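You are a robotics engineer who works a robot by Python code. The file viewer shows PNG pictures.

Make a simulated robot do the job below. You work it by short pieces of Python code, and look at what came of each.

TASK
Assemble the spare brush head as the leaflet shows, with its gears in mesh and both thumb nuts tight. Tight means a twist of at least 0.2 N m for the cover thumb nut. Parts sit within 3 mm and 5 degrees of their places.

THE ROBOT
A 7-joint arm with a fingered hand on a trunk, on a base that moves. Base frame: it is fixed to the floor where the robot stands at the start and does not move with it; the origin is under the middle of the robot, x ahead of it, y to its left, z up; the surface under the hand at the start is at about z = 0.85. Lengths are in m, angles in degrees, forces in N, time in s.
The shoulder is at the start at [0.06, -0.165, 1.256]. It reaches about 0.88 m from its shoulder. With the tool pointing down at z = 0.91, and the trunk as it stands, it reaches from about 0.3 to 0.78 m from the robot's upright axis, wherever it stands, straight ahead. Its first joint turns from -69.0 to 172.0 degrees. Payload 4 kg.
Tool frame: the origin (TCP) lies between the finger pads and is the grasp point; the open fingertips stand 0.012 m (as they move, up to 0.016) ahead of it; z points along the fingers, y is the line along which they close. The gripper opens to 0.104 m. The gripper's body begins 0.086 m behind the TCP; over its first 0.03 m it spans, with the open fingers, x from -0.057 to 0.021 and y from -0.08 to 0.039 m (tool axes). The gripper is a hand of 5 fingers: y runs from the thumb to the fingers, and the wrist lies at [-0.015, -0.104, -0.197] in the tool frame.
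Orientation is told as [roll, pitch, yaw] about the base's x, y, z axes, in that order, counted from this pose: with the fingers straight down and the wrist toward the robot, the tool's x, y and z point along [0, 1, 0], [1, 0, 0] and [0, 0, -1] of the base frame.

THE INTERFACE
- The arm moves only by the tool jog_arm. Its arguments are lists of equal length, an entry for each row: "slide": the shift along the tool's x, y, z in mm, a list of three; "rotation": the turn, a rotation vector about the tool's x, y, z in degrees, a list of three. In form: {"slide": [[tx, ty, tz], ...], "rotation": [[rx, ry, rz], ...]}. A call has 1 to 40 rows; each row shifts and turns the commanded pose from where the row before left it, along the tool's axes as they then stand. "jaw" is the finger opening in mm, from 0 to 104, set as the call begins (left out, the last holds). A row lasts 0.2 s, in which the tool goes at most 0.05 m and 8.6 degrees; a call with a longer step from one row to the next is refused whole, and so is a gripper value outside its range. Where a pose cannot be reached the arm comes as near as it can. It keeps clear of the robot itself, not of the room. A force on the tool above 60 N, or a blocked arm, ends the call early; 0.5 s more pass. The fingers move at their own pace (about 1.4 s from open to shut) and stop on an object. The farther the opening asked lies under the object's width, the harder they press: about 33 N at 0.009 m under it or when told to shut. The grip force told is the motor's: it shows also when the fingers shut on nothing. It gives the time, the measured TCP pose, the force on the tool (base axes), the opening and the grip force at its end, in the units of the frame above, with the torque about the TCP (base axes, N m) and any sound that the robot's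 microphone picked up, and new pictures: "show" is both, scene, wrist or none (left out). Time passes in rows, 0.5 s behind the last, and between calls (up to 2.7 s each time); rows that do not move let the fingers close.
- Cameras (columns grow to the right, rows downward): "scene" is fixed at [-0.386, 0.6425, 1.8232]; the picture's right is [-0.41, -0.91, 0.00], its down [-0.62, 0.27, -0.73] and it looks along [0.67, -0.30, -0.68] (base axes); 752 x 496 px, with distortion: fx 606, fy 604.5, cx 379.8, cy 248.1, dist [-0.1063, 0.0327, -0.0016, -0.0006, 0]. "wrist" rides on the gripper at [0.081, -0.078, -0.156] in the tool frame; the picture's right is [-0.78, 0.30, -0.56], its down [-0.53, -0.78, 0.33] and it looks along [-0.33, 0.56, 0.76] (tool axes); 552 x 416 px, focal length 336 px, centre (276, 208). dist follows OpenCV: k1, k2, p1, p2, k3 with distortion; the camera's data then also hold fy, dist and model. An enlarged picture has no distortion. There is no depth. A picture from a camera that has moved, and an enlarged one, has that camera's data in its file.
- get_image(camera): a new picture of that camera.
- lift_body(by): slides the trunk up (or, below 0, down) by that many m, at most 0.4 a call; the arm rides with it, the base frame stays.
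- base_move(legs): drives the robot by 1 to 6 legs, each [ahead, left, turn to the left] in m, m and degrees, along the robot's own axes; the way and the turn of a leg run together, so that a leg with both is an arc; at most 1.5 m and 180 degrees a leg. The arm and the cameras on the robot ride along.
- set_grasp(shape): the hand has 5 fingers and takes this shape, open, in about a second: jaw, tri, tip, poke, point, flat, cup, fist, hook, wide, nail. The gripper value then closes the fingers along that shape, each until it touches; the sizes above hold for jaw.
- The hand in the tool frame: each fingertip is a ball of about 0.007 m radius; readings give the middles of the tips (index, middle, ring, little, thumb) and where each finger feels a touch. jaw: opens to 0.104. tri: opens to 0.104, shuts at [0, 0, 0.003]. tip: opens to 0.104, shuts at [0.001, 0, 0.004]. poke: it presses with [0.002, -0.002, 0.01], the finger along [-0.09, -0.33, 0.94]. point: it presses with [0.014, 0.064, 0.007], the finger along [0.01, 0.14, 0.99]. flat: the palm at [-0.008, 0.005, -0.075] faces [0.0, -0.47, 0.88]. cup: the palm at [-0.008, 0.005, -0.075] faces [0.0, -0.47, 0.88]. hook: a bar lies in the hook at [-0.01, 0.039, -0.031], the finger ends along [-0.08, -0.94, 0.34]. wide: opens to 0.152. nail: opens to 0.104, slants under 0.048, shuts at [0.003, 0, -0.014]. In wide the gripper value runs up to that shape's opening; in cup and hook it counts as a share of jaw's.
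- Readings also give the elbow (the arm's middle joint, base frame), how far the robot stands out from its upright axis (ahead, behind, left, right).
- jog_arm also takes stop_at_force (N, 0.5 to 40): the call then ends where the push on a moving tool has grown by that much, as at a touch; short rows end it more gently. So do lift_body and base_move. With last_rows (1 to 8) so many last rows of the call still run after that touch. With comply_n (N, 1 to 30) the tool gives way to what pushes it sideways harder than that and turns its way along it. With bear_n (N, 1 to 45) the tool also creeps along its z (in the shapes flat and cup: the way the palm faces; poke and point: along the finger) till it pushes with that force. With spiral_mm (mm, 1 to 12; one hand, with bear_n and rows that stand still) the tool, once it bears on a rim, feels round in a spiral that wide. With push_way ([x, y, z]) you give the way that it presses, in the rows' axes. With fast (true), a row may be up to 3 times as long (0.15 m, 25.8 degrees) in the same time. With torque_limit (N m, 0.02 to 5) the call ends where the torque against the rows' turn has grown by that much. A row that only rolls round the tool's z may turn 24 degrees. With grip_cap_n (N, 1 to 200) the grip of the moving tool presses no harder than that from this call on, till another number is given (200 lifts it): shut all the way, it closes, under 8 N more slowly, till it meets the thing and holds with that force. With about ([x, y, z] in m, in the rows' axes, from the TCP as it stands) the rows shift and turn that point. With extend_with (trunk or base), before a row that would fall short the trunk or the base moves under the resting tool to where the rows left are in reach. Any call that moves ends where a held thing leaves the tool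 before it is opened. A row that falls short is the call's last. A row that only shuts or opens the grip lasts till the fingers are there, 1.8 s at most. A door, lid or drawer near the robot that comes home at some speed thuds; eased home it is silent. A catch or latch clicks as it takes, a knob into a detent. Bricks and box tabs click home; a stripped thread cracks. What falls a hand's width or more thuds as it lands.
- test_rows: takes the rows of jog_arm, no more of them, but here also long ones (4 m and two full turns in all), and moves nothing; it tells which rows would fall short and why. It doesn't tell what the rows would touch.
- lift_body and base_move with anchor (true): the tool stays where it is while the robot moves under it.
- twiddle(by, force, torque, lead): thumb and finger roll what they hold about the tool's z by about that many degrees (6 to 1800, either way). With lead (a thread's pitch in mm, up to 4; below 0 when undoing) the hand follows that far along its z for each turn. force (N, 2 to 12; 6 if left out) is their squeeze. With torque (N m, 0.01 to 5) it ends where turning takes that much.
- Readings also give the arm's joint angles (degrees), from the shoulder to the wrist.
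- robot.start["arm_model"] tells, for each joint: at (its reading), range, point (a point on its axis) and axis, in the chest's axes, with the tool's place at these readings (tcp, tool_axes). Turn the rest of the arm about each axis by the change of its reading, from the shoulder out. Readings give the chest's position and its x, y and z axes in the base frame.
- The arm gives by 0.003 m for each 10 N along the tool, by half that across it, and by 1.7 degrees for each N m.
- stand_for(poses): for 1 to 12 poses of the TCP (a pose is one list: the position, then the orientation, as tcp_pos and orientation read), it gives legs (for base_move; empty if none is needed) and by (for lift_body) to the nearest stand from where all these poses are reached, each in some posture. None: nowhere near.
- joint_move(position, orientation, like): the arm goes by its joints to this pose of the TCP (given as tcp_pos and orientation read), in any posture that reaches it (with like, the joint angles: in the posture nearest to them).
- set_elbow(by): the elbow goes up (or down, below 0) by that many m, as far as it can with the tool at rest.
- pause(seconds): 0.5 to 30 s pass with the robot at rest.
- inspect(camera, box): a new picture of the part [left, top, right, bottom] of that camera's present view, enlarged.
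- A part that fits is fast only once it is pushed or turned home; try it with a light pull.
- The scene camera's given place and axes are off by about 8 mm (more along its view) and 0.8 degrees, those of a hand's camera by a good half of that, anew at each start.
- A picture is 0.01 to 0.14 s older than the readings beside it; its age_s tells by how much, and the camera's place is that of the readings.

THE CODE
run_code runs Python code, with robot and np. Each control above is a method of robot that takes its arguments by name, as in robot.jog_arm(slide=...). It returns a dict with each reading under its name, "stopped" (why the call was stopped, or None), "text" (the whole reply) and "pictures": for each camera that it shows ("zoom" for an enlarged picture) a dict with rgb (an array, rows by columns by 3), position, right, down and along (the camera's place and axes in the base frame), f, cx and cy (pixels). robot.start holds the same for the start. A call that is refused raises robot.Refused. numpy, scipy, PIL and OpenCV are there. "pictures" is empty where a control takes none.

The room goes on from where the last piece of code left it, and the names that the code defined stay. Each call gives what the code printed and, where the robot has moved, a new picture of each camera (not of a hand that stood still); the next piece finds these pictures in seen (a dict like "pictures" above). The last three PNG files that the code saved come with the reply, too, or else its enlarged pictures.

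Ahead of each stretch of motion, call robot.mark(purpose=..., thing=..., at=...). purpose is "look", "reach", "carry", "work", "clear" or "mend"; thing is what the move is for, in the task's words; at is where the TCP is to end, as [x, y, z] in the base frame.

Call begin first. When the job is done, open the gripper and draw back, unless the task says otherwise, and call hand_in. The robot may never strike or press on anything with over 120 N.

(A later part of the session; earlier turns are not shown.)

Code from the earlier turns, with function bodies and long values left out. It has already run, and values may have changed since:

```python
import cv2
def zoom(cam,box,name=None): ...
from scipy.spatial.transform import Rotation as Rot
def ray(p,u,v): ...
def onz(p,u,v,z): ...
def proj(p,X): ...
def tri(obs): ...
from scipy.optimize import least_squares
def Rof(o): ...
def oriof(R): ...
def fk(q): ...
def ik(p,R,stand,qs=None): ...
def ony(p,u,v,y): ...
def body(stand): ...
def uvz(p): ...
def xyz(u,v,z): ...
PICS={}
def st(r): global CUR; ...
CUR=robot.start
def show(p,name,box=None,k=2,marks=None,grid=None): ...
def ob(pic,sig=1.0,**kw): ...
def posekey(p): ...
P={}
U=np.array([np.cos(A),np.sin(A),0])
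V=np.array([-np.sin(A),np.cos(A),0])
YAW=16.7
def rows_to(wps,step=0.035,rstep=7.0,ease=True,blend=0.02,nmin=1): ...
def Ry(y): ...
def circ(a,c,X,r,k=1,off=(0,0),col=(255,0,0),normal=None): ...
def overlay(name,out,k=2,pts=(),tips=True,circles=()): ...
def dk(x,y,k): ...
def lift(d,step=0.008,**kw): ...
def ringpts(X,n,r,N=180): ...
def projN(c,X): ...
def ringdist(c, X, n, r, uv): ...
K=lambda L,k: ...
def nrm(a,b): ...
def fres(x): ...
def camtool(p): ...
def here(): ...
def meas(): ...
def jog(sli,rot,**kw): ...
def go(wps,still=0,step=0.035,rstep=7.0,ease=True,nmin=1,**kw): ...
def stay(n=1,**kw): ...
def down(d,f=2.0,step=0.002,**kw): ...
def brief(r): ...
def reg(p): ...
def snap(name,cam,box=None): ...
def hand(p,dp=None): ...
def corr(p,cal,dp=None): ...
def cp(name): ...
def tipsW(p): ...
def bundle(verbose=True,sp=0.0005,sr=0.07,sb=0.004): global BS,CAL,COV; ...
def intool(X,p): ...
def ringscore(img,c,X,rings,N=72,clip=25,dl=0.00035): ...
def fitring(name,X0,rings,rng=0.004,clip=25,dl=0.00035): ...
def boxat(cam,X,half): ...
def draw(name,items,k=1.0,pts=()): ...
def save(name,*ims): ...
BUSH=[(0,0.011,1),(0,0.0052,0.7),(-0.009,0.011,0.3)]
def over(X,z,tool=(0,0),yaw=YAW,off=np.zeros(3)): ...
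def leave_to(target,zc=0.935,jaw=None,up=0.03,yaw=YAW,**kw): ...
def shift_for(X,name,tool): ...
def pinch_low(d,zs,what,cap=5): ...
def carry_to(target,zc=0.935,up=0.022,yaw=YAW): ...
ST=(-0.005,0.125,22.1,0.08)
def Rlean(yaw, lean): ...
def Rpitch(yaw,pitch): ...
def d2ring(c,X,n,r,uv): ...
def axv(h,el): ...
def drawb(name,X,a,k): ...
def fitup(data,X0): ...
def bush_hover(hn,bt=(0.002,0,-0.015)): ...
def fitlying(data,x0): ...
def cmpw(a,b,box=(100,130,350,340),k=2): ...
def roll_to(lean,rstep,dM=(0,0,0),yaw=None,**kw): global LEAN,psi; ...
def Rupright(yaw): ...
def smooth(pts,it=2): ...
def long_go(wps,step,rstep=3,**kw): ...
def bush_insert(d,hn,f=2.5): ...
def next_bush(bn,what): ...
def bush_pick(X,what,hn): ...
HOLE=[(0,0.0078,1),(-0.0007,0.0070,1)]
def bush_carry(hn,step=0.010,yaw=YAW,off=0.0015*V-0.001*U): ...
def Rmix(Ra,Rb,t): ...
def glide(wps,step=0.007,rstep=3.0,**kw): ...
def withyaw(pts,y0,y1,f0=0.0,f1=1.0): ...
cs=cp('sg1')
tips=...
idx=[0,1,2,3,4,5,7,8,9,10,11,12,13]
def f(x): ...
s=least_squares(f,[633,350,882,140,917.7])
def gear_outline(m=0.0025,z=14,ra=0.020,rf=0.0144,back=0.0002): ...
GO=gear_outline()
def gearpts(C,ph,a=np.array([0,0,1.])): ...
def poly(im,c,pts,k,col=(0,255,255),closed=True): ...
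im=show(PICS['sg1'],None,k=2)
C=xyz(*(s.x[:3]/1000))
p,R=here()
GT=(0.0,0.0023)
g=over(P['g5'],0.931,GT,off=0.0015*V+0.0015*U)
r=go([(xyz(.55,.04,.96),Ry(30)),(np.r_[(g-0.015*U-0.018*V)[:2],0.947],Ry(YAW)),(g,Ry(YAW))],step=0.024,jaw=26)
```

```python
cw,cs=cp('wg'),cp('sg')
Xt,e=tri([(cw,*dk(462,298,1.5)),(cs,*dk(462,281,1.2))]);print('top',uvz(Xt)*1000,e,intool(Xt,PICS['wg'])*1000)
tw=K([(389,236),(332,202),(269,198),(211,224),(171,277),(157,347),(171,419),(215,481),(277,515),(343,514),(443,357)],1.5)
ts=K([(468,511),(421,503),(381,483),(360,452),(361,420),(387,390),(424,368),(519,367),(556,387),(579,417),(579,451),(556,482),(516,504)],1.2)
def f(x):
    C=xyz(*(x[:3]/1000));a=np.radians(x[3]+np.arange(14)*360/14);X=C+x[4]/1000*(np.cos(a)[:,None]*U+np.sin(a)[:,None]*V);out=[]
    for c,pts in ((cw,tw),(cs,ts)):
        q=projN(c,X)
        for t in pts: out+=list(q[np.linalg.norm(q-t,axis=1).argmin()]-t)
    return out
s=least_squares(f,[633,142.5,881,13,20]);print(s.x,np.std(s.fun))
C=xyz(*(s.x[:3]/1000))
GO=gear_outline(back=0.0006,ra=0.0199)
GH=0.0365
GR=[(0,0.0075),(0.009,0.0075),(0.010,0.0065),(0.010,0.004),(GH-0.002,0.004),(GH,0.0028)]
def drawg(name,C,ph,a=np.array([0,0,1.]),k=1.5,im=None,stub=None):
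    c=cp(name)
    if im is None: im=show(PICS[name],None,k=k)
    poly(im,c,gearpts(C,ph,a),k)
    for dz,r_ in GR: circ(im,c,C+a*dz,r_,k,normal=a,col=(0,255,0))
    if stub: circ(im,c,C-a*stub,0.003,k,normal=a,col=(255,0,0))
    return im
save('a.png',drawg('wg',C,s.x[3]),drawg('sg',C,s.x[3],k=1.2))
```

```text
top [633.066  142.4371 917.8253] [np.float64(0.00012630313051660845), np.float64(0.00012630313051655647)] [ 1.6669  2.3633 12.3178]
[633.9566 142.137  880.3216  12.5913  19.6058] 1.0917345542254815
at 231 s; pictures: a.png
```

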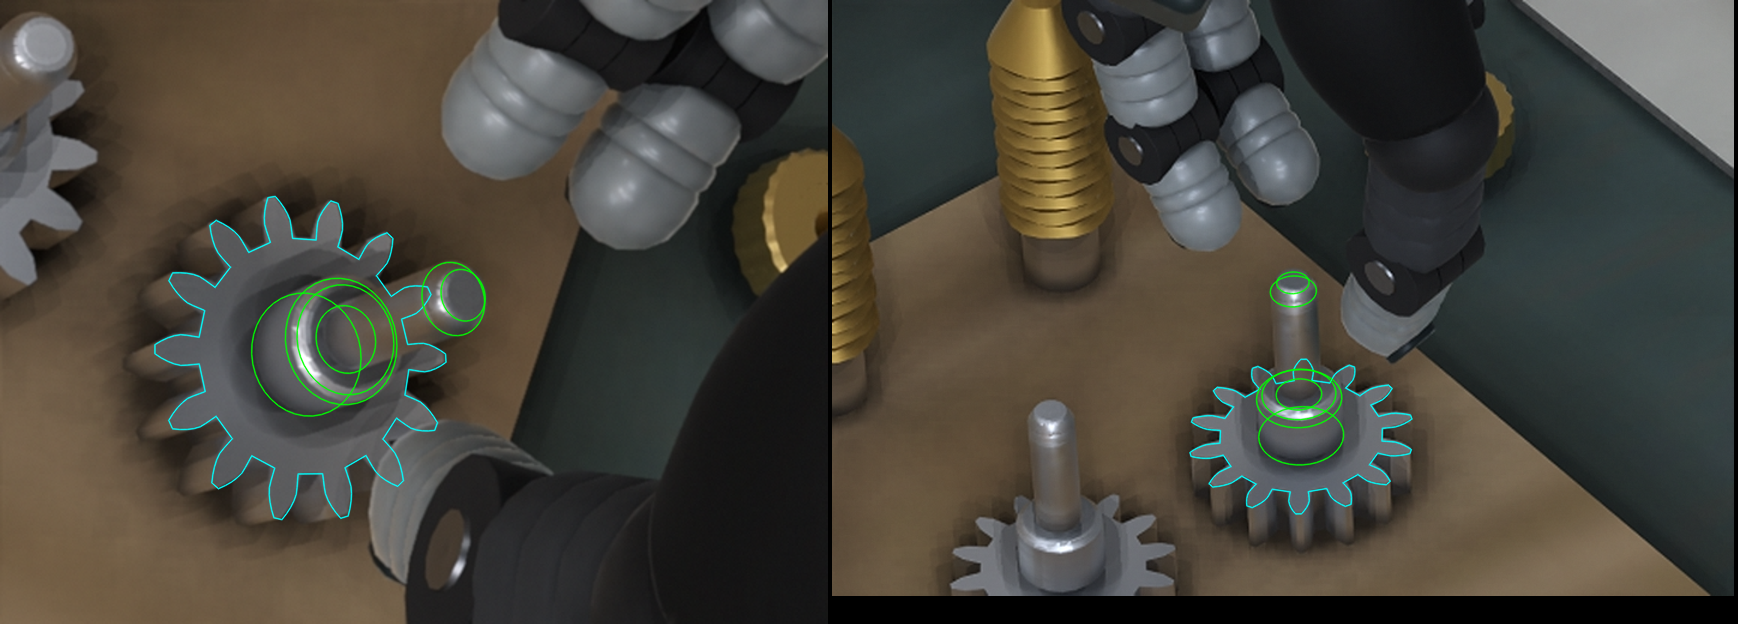

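```python
GH=0.037
GR=[(0,0.007),(0.009,0.007),(0.010,0.006),(0.010,0.004),(GH-0.002,0.004),(GH,0.0028)]
p,R=here();d=shift_for(Xt,'wg',GT);q=p+d
r=go([(np.r_[q[:2],0.918],R),(np.r_[q[:2],0.9045],R)],step=0.010)
GB=[205,205,325,305]
snap('k0','wrist',GB)
r=stay(2,jaw=0,grip_cap_n=5);print(r['fingertips'])
snap('k1','wrist',GB);snap('sg','scene',boxat('scene',P['g5']-[0,0,0.015],30))
cmpw('k0','k1',(0,0,552,416),1)
save('b.png',show(PICS['k1'],None,k=1.5),show(PICS['sg'],None,k=1.2))
```

```text
t 232.8 uvz [631.1 142.2 904.7] ori [-0.3, -0.4, 16.7] F [0.6, 0.8, -0.2] T [0.05, 0.03, 0.03] w 0.0262 ff 0.1 stop None
   cmd [629.0198 142.6518 904.5   ] read-cmd [ 2.1 -0.4  0.2] [-0.17 -0.47 -0.  ]
t 234.6 uvz [631.5 142.  904.8] ori [-0.3, -0.4, 16.7] F [0.1, 0.5, 0.9] T [-0.02, -0.02, 0.0] w 0.0 ff 5.2 stop None
   | mean force: [0.5, 0.11, 0.31]
   | touch: [[0.0042, 0.0028, 0.0044], [-0.0038, 0.0034, 0.0035], -, -, [0.0008, -0.0021, 0.0028]]
   cmd [629.0198 142.6518 904.5   ] read-cmd [ 2.5 -0.6  0.3] [-0.17 -0.47 -0.  ]
[[0.0091, 0.0034, 0.004], [-0.0092, 0.0054, 0.004], [-0.0251, -0.0065, -0.0593], [-0.0356, -0.0075, -0.0648], [0.0005, -0.0072, 0.0027]]
at 235 s; pictures: scene, wrist, a.png, b.png
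```

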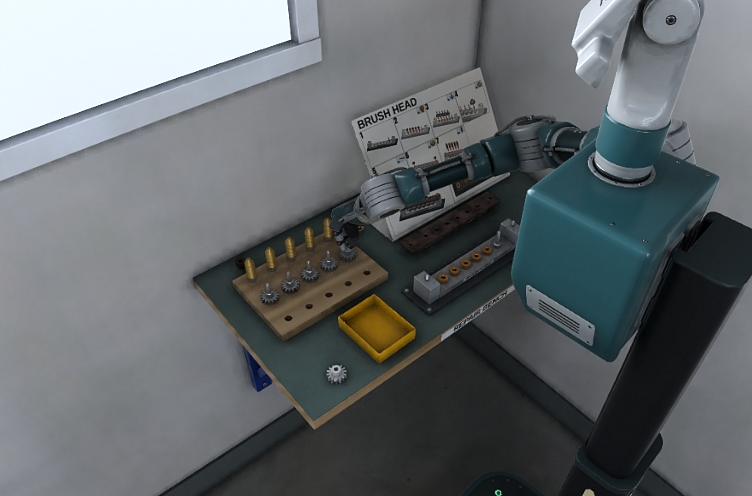

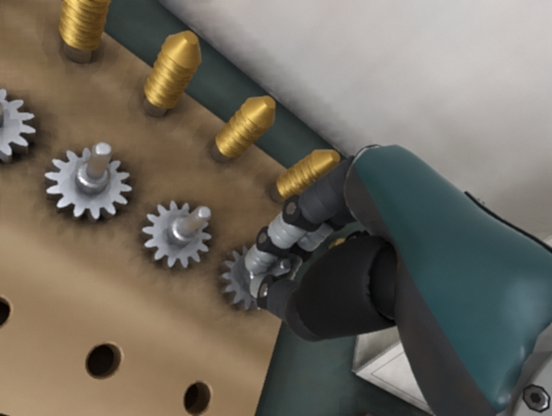

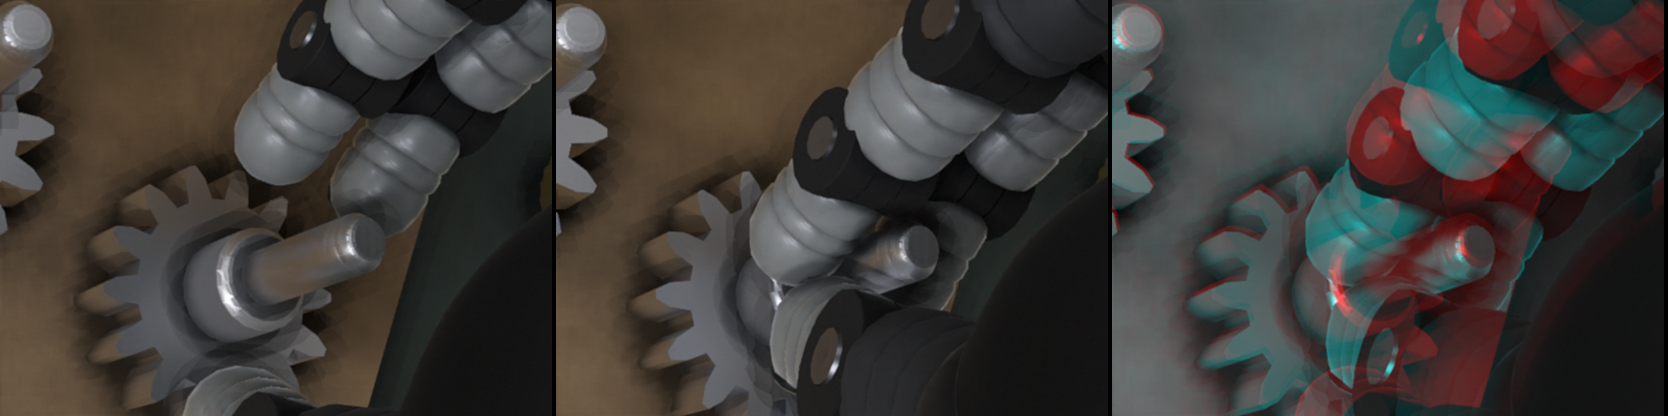

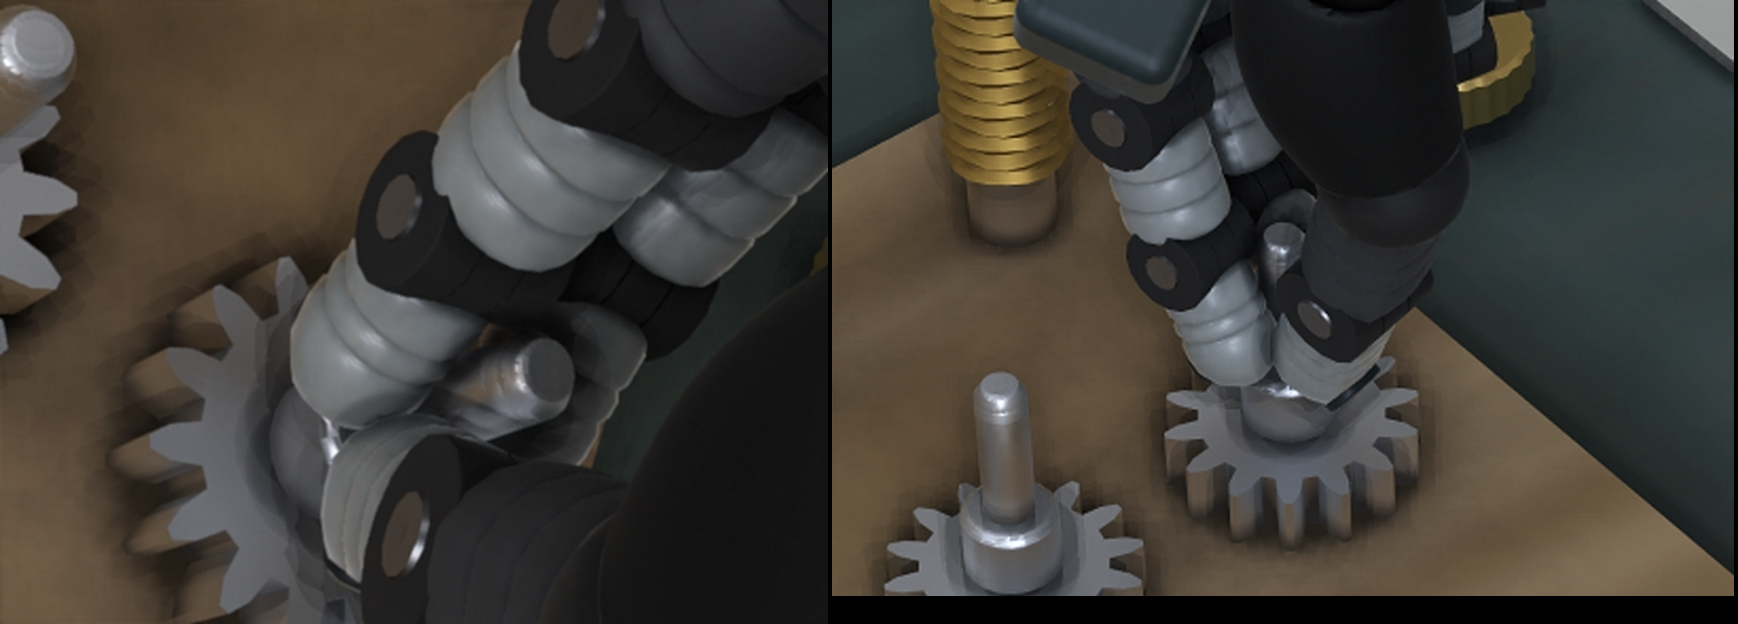

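```python
p,R=here()
robot.mark(purpose='carry',thing='first shaft gear',at=list(over(P['h1'],0.9145,GT)))
r=go([(p+[0,0,0.032],R)],step=0.0045,ease=False);print(r['fingertips'])
snap('k2','wrist',GB);snap('sg','scene',boxat('scene',P['g5']+[0,0,0.0],30))
cmpw('k1','k2',(0,0,552,416),1)
save('b.png',show(PICS['k2'],None,k=1.5),show(PICS['sg'],None,k=1.2))
```

```text
t 236.5 uvz [630.8 141.9 938.7] ori [-0.2, -0.5, 16.7] F [0.1, -1.2, -1.1] T [0.01, 0.01, 0.03] w 0.0 ff 5.3 stop None
   | touch: [[0.0036, 0.0017, 0.0045], [-0.0042, 0.0031, 0.0047], -, -, [0.0001, -0.0029, 0.0025]]
   cmd [629.0198 142.6518 936.5   ] read-cmd [ 1.8 -0.7  2.2] [-0.05 -0.54 -0.  ]
[[0.0097, 0.0028, 0.0028], [-0.0092, 0.0054, 0.004], [-0.0248, -0.0067, -0.0638], [-0.0376, -0.0063, -0.0696], [0.0005, -0.0072, 0.0027]]
at 237 s; pictures: scene, wrist, a.png, b.png
```

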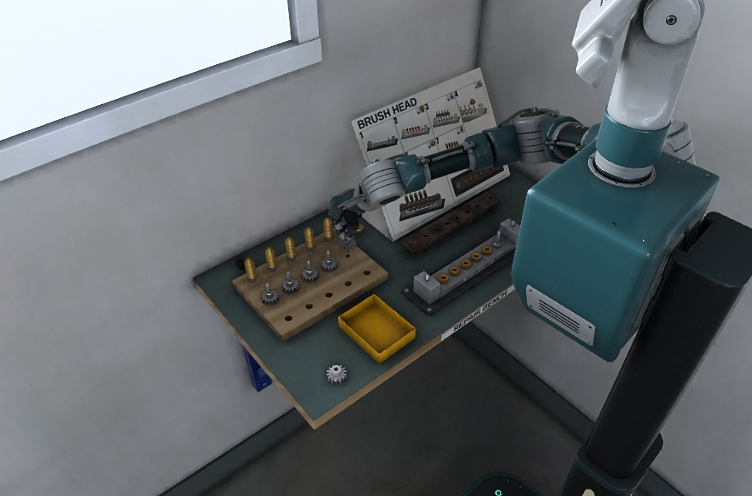

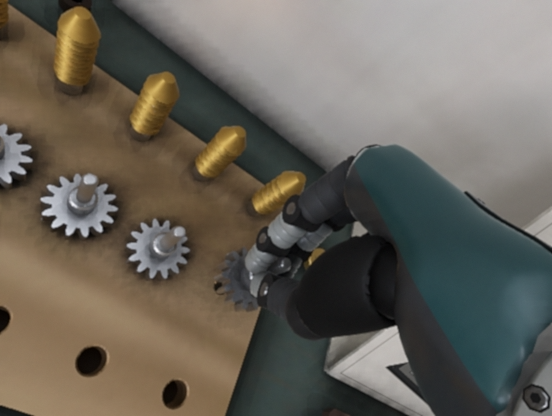

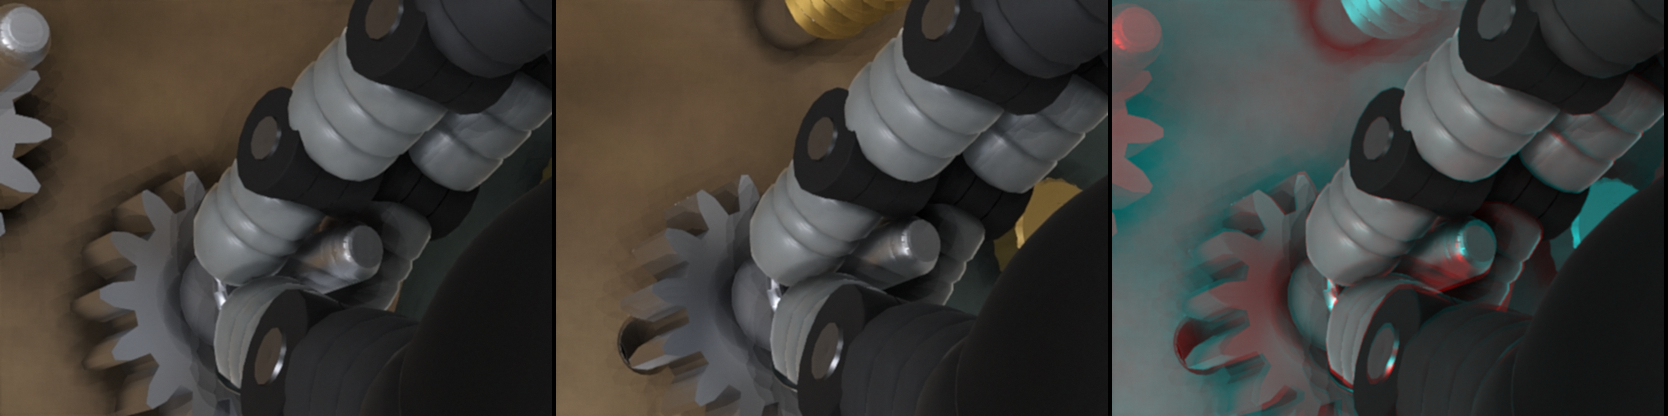

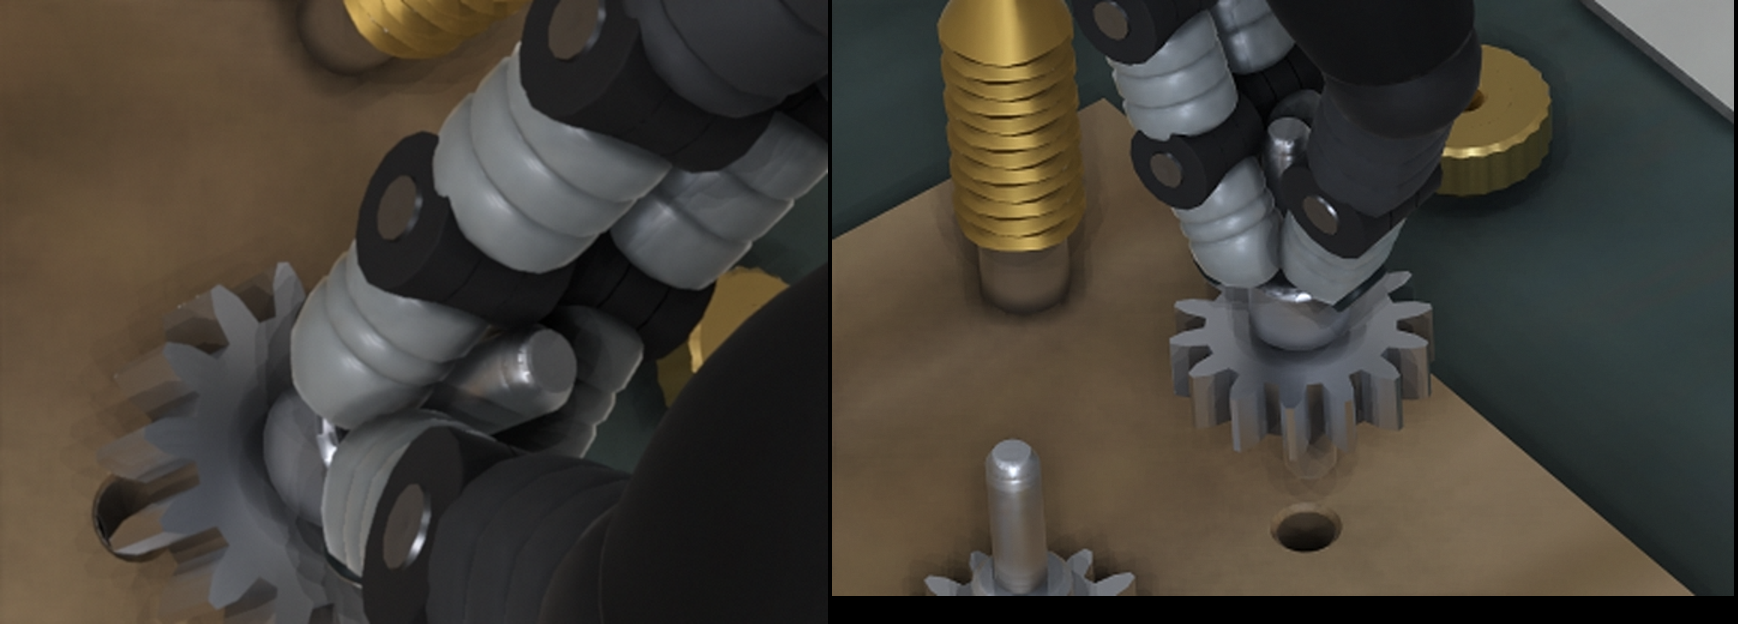

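```python
def gbasis(a):
    e1=U-a*(U@a);e1/=np.linalg.norm(e1);return e1,np.cross(a,e1)
def fitgear(data,C0,ph0,SL=None):
    """data: list of (cam, kind, pts) ; kinds: 'tip' top-face tooth tips, 'top' shaft top centre, 'stub' stub end centre"""
    def f(x):
        C=xyz(*(x[:3]/1000));a=nrm(x[3]/100,x[4]/100);e1,e2=gbasis(a);t=np.radians(x[5]+np.arange(14)*360/14)
        X=C+0.0197*(np.cos(t)[:,None]*e1+np.sin(t)[:,None]*e2);out=[]
        for c,kind,pts in data:
            sc=((C-c['position'])@c['along'])/c['f']*1000
            if kind=='tip':
                q=projN(c,X)
                for p_ in pts: out+=list((q[np.linalg.norm(q-p_,axis=1).argmin()]-p_)*sc)
            elif kind=='top': out+=list(2*sc*(proj(c,C+a*GH)-pts[0]))
            elif kind=='stub': out+=list(1.5*sc*(proj(c,C-a*(x[6]/1000 if SL is None else SL))-pts[0]))
        out.append((x[6]-27)*0.01);return out
    s=least_squares(f,np.r_[uvz(C0)*1000,0,0,ph0,27]);x=s.x;C=xyz(*(x[:3]/1000));a=nrm(x[3]/100,x[4]/100)
    L=x[6]/1000 if SL is None else SL
    print('gear top',x[:3].round(2),'tilt',np.degrees(np.arctan(x[3:5]/100)).round(1),'phase',round(x[5]%(360/14),1),'stub',round(L*1000,1),(uvz(C-a*L)*1000).round(2),'rms',np.std(s.fun).round(2))
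    return C,a,x[5]
cw,cs=cp('k2'),cp('sg')
data=[(cw,'tip',K([(283,263),(218,286),(167,348),(146,436),(163,530),(215,600)],1.5)),(cw,'top',K([(551,362)],1.5)),
      (cs,'tip',K([(464,405),(409,397),(360,374),(339,341),(344,307),(516,398),(566,376),(593,344),(599,305),(577,272)],1.2)),(cs,'top',K([(457,128)],1.2)),(cs,'stub',K([(477,464)],1.2))]
C,a,ph=fitgear(data,xyz(.633,.142,.912),12.8)
print(intool(C,PICS['k2'])*1000)
save('a.png',drawg('k2',C,ph,a,stub=0.027),drawg('sg',C,ph,a,k=1.2,stub=0.027))
```

```text
gear top [632.78 141.85 913.3 ] tilt [ 2.5 -1.4] phase 10.2 stub 27.7 [631.57 142.52 885.68] rms 0.28
[-0.2147  1.6771 24.8491]
at 237 s; pictures: a.png
```

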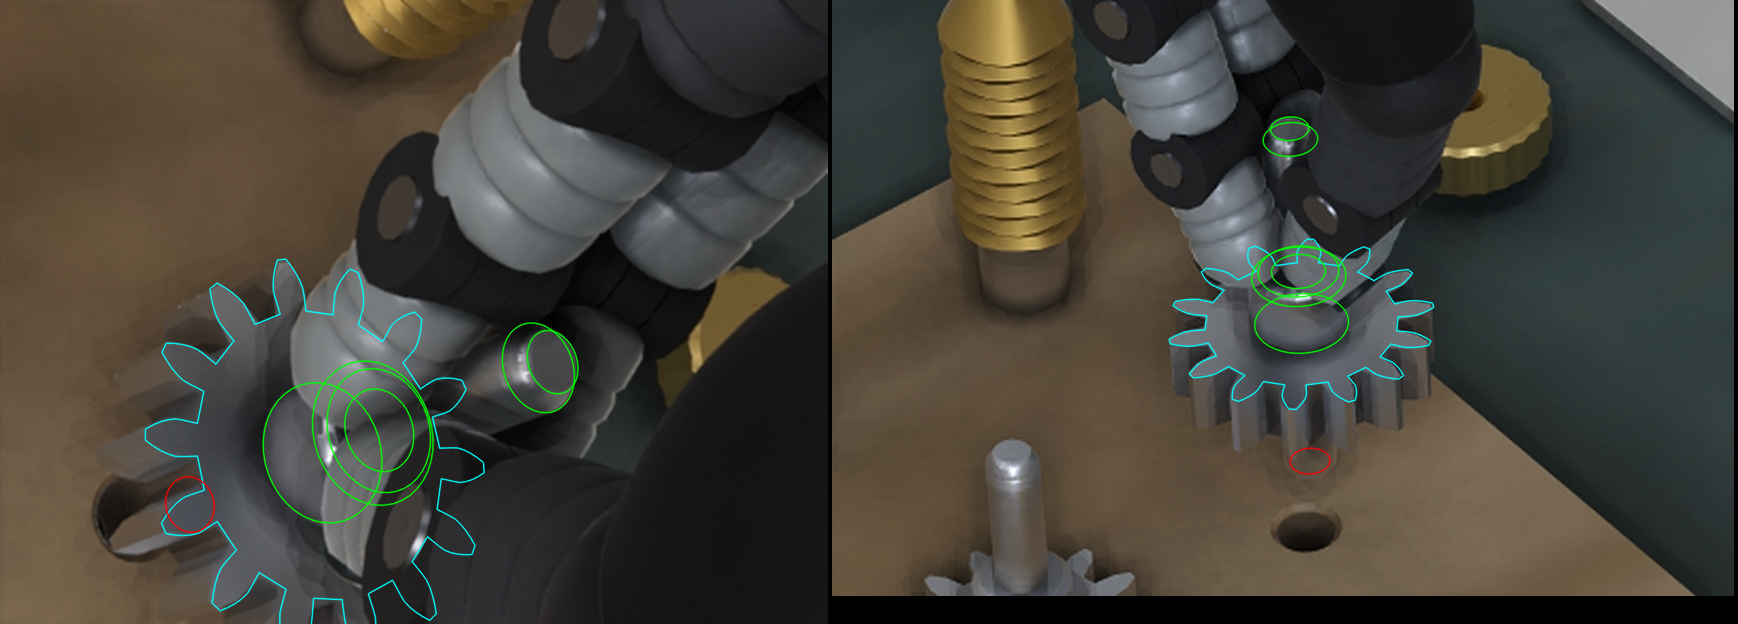

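```python
SL=0.028
def held(C,a,ph,name):
    T,R=hand(PICS[name]);e1,e2=gbasis(a);t=np.radians(ph)
    return dict(C=R.T@(C-T),a=R.T@a,e=R.T@(np.cos(t)*e1+np.sin(t)*e2),dR=R@PICS[name]['cmd'][1].T,dp=T-PICS[name]['cmd'][0])
def upright(H,R0,phase=None):
    """commanded R (near R0) with the held axis vertical and a tooth at that bench angle"""
    R=H['dR']@R0;a=R@H['a'];w=np.cross(a,[0,0,1.]);s=np.linalg.norm(w)
    if s>1e-9: R=Rot.from_rotvec(w/s*np.arcsin(s)).as_matrix()@R
    if phase is not None:
        e=R@H['e'];cur=np.degrees(np.arctan2(e@V,e@U));P_=360/14;d=(phase-cur+P_/2)%P_-P_/2
        R=Rot.from_rotvec([0,0,np.radians(d)]).as_matrix()@R
    return H['dR'].T@R
def place_pose(H,R,X,depth,dp=None):
    """commanded position that brings the point 'depth' under C along the axis to X"""
    return X-(H['dR']@R)@(H['C']-H['a']*depth)-(H['dp'] if dp is None else dp)
def blendR(pts,Ra,Rb,f0=0.0,f1=1.0):
    ps=np.array([here()[0]]+list(pts));c=np.cumsum(np.linalg.norm(np.diff(ps,axis=0),axis=1));c=c/c[-1]
    return [(q,Rmix(Ra,Rb,s)) for q,s in zip(pts,np.clip((c-f0)/(f1-f0),0,1))]
H=held(C,a,ph,'k2');print(H['dp']*1000)
p,R=here();Rt=upright(H,R);print(oriof(Rt))
g=place_pose(H,Rt,P['h1']+[0,0,0.009+0.007],SL);print(uvz(g)*1000)
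pts=smooth([p,xyz(.60,.118,.941),xyz(.50,.035,.941),g+xyz(.02,0,.002),g])
r=glide(blendR(pts,R,Rt,0,0.9),step=0.008)
snap('k3','wrist',GB);snap('wg','wrist',[150,190,330,325]);snap('sg','scene',boxat('scene',P['h1']+[0,0,0.035],32))
cmpw('k2','k3',(0,0,552,416),1)
T_,R_=hand(PICS['k3']);C=T_+R_@H['C'];a=R_@H['a'];e=R_@H['e'];ph=np.degrees(np.arctan2(e@V,e@U));print(uvz(C-a*SL)*1000,uvz(a),ph)
def bushes(im,name,k,ids=range(1,6)):
    for i in ids:
        for r_ in (0.011,0.0052): circ(im,cp(name),P['h%d'%i]+[0,0,0.009],r_,k,normal=[0,0,1],col=(255,0,255))
    return im
save('b.png',bushes(drawg('wg',C,ph,a,stub=SL),'wg',1.5),bushes(drawg('sg',C,ph,a,k=1.2,stub=SL),'sg',1.2))
```

```text
[1.9379 0.0695 1.6339]
[-1.384  -2.5032 16.7323]
[432.7322  30.9212 938.6227]
t 243.1 uvz [434.   30.3 938.6] ori [-1.2, -2.6, 16.8] F [0.2, 0.0, 0.0] T [-0.03, 0.0, 0.01] w 0.0 ff 5.0 stop None
   cmd [432.7322  30.9212 938.6227] read-cmd [ 1.3 -0.7 -0. ] [ 0.2  -0.04  0.08]
[436.6495  30.4499 885.5744] [ 0.0074 -0.0076  0.9999] 10.315672317518082
at 243 s; pictures: scene, wrist, a.png, b.png
```

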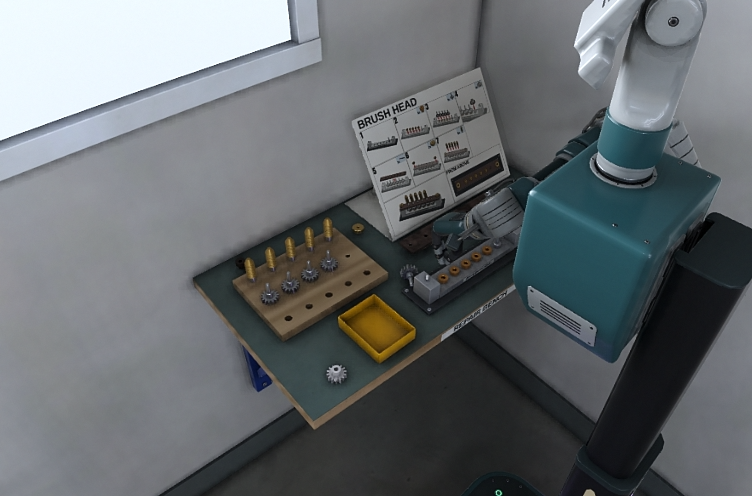

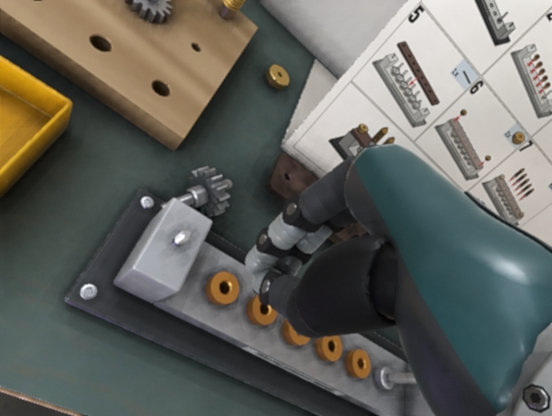

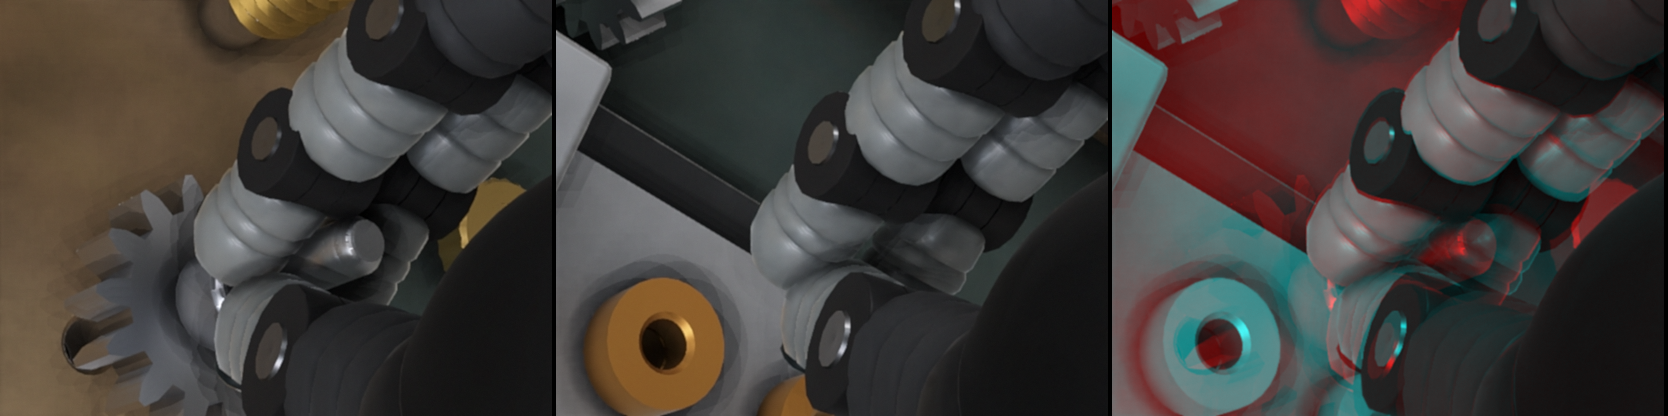

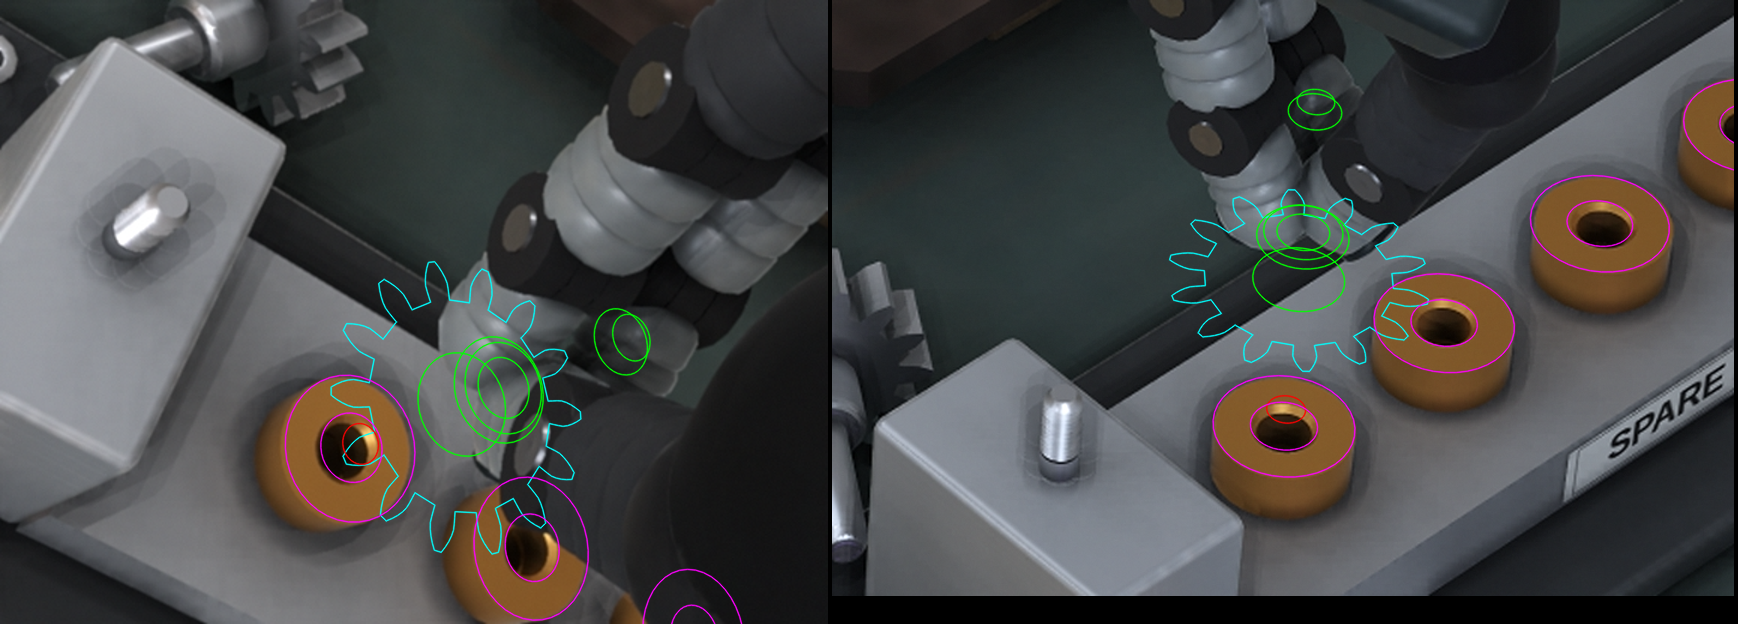

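```python
snap('sd','scene',boxat('scene',xyz(.495,.10,.868),26));snap('wd','wrist',[150,150,260,233])
save('a.png',show(PICS['wd'],None,k=1.5),show(PICS['sd'],None,k=1.2))
print(CUR['text'])
```

```text
clock: 243.1
tcp_pos: [0.407, 0.1537, 0.9386]
orientation: [-1.2, -2.6, 16.8]
wrist_force: [0.2, 0.0, 0.0]
torque: [-0.03, 0.0, 0.01]
gripper_width: 0.0
finger_force: 5.0
shape: tri
fingertips: [[0.0092, 0.002, 0.0029], [-0.0092, 0.003, 0.003], [-0.0245, -0.0053, -0.0641], [-0.0376, -0.0063, -0.0696], [0.0, -0.0051, 0.0015]]
joint angles: [49.4, 54.3, -92.5, 133.0, 8.0, -82.9, 93.1]
elbow: [0.3625, -0.1955, 1.1964]
joints allow a turn about the tool's z of: [40.0, -70.0]
trunk travel left (down, up): [-0.831, 0.079]
robot x, y, heading: [-0.0052, 0.1248, 22.1]
stands out: [0.436, 0.24, 0.24, 0.497]
chest position: [0.0008, 0.1185, 1.3352]
chest axes: [[0.9277, 0.3733, -0.0017], [-0.3733, 0.9277, 0.0027], [0.0026, -0.0018, 1.0]]
at 243 s; pictures: a.png
```

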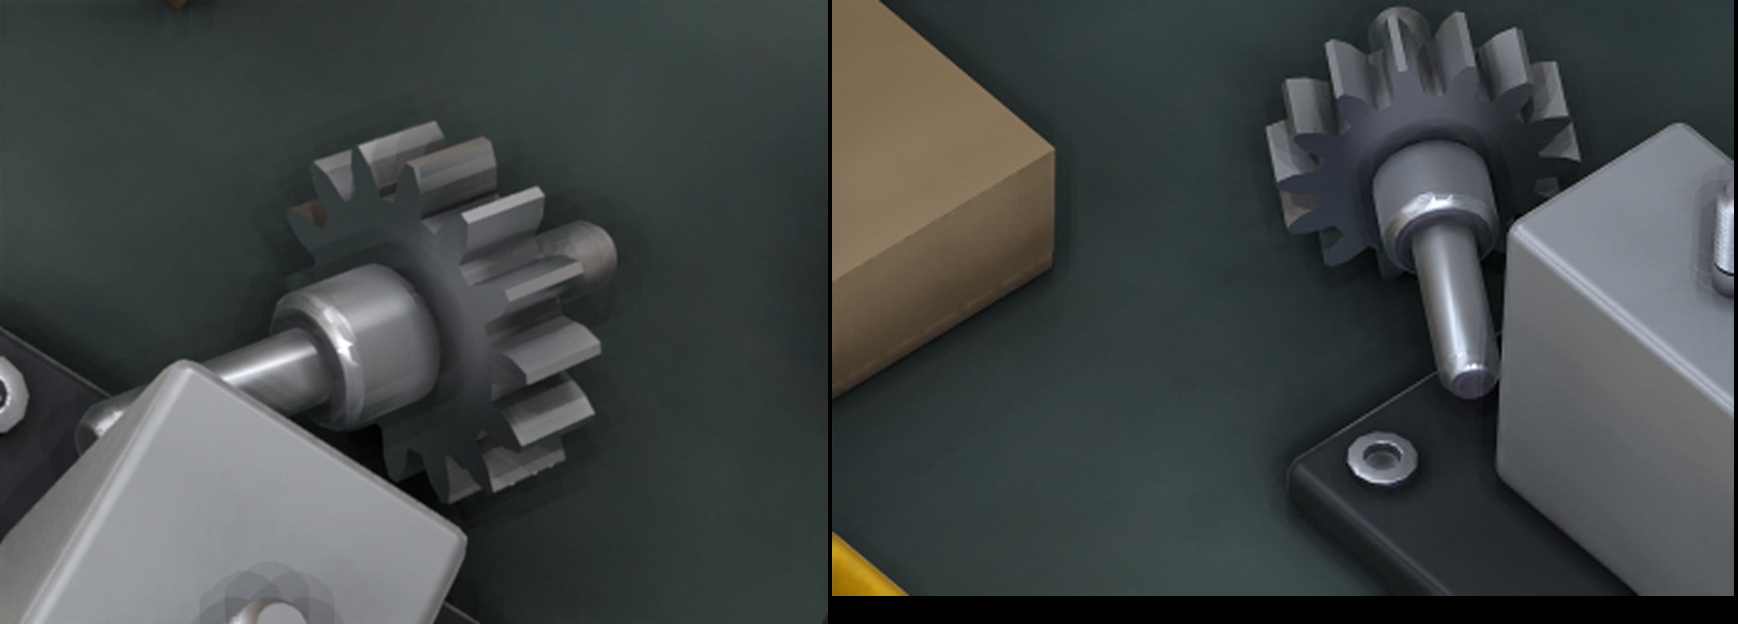

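```python
cw,cs=cp('wd'),cp('sd')
Xstub,e=tri([(cw,*dk(596,254,1.5)),(cs,*dk(565,28,1.2))]);print('stub',uvz(Xstub)*1000,e)
Xtop,e=tri([(cw,*dk(95,430,1.5)),(cs,*dk(640,381,1.2))]);print('top',uvz(Xtop)*1000,e,np.linalg.norm(Xtop-Xstub))
def gbasis(a):
    r=U if abs(a[2])>0.7 else np.array([0,0,1.])
    e1=r-a*(r@a);e1/=np.linalg.norm(e1);return e1,np.cross(a,e1)
def gearpts(C,ph,a=np.array([0,0,1.])):
    e1,e2=gbasis(a);t=GO[:,1]+np.radians(ph)
    return C+GO[:,:1]*(np.cos(t)[:,None]*e1+np.sin(t)[:,None]*e2)
def fitgear2(data,C0,a0,ph0):
    b1,b2=gbasis(a0)
    def ax(x): a=a0+x[3]/100*b1+x[4]/100*b2;return a/np.linalg.norm(a)
    def f(x):
        C=xyz(*(x[:3]/1000));a=ax(x);e1,e2=gbasis(a);t=np.radians(x[5]+np.arange(14)*360/14)
        X=C+0.0197*(np.cos(t)[:,None]*e1+np.sin(t)[:,None]*e2);out=[]
        for c,kind,pts in data:
            sc=((C-c['position'])@c['along'])/c['f']*1000
            if kind in('tip','tipb'):
                q=projN(c,X-(0.010*a if kind=='tipb' else 0))
                for p_ in pts: out+=list((q[np.linalg.norm(q-p_,axis=1).argmin()]-p_)*sc)
            elif kind=='top': out+=list(2*sc*(proj(c,C+a*GH)-pts[0]))
            elif kind=='stub': out+=list(1.0*sc*(proj(c,C-a*SL)-pts[0]))
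        return out
    s=min((least_squares(f,np.r_[uvz(C0)*1000,0,0,p_]) for p_ in np.atleast_1d(ph0)),key=lambda s:s.cost);x=s.x;C=xyz(*(x[:3]/1000));a=ax(x)
    print('gear top',x[:3].round(2),'axis',uvz(a).round(3),'phase',round(x[5]%(360/14),1),'stub',(uvz(C-a*SL)*1000).round(2),'rms',np.std(s.fun).round(2))
    return C,a,x[5]
a0=(Xtop-Xstub)/np.linalg.norm(Xtop-Xstub)
data=[(cw,'tip',K([(290,212),(316,163),(357,148),(409,167),(464,217),(505,298),(522,371),(521,441),(492,487),(450,500)],1.5)),(cw,'stub',K([(598,253)],1.5)),
      (cs,'tip',K([(449,187),(465,138),(510,96),(568,70),(637,68),(696,87),(739,122),(460,232),(496,262)],1.2)),(cs,'top',K([(640,381)],1.2))]
Cf,af,phf=fitgear2(data,Xstub+a0*SL,a0,[0,6,12,18])
print('heading',np.degrees(np.arctan2(af[1],af[0])),'elev',np.degrees(np.arcsin(af[2])))
save('a.png',drawg('wd',Cf,phf,af,stub=SL),drawg('sd',Cf,phf,af,k=1.2,stub=SL))
for nm,px,z in (('post BL',(679,230),.906),('post BR',(847,123),.906),('tray corner',(223,148),.8706),('plate corner',(455,465),.858)):
    print(nm,uvz(onz(cs,*dk(*px,1.2),z))*1000)
```

```text
stub [523.4101  56.1924 868.0917] [np.float64(0.00011394660923828993), np.float64(0.0001139466092384188)]
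top [469.0992  92.8464 871.0391] [np.float64(0.0006895878017250172), np.float64(0.0006895878017252389)] 0.06558874761356293
gear top [499.89  71.74 869.28] axis [-0.832  0.555  0.005] phase 12.1 stub [523.18  56.19 869.14] rms 0.37
heading 162.97058621614576 elev 0.2696414529064096
post BL [460.2315  95.2995 906.    ]
post BR [460.6027  66.9392 906.    ]
tray corner [533.4796 106.0945 870.6   ]
plate corner [481.3397 111.911  858.    ]
at 243 s; pictures: a.png
```

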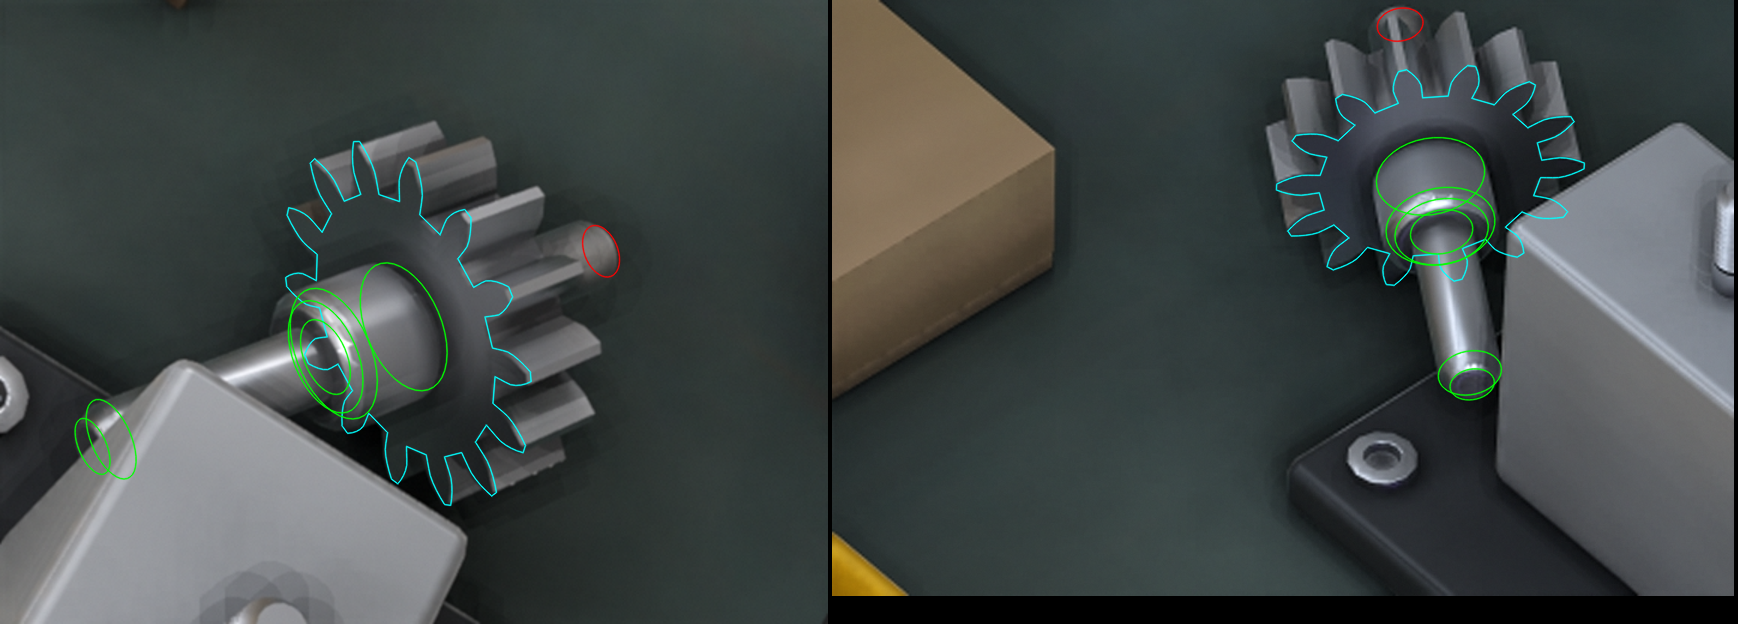

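```python
M=Cf-af*0.005
hd=np.degrees(np.arctan2(af[1],af[0]))-90
print(hd,[(j['range']) for j in robot.start['arm_model']['joints']] if 'joints' in robot.start['arm_model'] else robot.start['arm_model'].keys())
for th in (25,32,40):
    print('pick',th,ik(M,Rlean(hd,th),ST))
for y2 in (-20,0,16.7,35,55,73,100):
    print('place',y2,ik(P['h1']+[0,0,0.03],Rlean(y2,-58),ST))
```

```text
72.97058621614576 dict_keys(['at', 'range', 'point', 'axis', 'slides', 'tcp', 'tool_axes'])
pick 25 (array([  9.1872,  37.3351, -43.2243, 111.617 ,  11.3771, -52.2632,  -5.0877]), np.float64(0.002007221113606331), np.float64(32.383042497606866))
pick 32 (array([  7.4938,  36.3008, -45.1932, 112.3697,  -0.0516, -52.1949,  -2.2219]), np.float64(0.0003858747354062306), np.float64(31.630306107239917))
pick 40 (array([  6.6152,  35.6231, -48.8413, 112.1658, -13.3157, -52.4137,   2.3123]), np.float64(0.00017943561518801965), np.float64(31.834214656221135))
place -20 (array([-34.0168,  15.7421,  -5.9488, 118.2439,  -8.5156, -18.5078,  89.4659]), np.float64(0.0011442509089568415), np.float64(25.756086172443247))
place 0 (array([-29.5104,  28.3204,  -4.3932, 113.4025,  57.1405, -18.6277,  31.1973]), np.float64(0.0009780042005408944), np.float64(30.59750922580261))
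place 16.7 (array([-22.5468,  22.6289,   4.9301, 106.5055,  81.9457, -44.0068,  -0.921 ]), np.float64(0.0009628400838599933), np.float64(37.49453426382394))
place 35 (array([-11.612 ,  21.1426,   7.7793,  96.7854,  86.0412, -67.3719, -12.1521]), np.float64(0.008962928187281059), np.float64(44.142557201415016))
place 55 (array([  1.2764,  29.7093,  -4.8692,  84.4643,  95.5832, -78.331 , -21.6024]), np.float64(0.009495835403549396), np.float64(36.66902534774077))
place 73 (array([ 13.1808,  25.6025,  -7.9982,  72.5466,  90.8378, -96.3946, -30.0886]), np.float64(0.006063267609192217), np.float64(18.605394913618014))
place 100 (array([  33.4089,   27.2875,  -37.191 ,   54.5404,   99.3213, -105.9416,  -46.1488]), np.float64(0.018356368153440075), np.float64(9.058404092859007))
at 243 s; pictures: none, as the robot has not moved
```

```python
TH=32
Rp=Rlean(hd,TH)
G=M-Rp@np.array([0,0,0.0033])-xyz(0.0015,0,0)
p,R=here()
robot.mark(purpose='mend',thing='fallen shaft gear',at=list(G))
r=go([(xyz(.470,.046,.945),Rmix(R,Rp,0.55)),(G+[0,0,0.055],Rp),(G+[0,0,0.032],Rp)],step=0.015,rstep=6,jaw=52)
print(r['fingertips'])
snap('wd','wrist',boxat('wrist',M+[0,0,0.015],85));snap('sd','scene',boxat('scene',M+[0,0,0.02],40))
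overlay('wd','a.png',k=1.5);overlay('sd','b.png',k=1.2)
save('c.png',drawg('wd',Cf,phf,af,stub=SL))
```

```text
t 246.2 uvz [503.   68.4 905.7] ori [-32.0, -0.2, 72.9] F [-0.1, 0.6, 0.0] T [-0.02, -0.02, -0.01] w 0.0517 ff 0.0 stop None
   cmd [501.0953  69.93   904.0504] read-cmd [ 1.9 -1.6  1.6] [ 0.19 -0.06 -0.07]
[[0.0092, 0.0329, 0.0039], [-0.008, 0.0333, 0.0038], [-0.0243, -0.0068, -0.0564], [-0.0362, -0.0079, -0.0616], [-0.0001, -0.0338, 0.0029]]
at 246 s; pictures: scene, wrist, a.png, b.png, c.png
```

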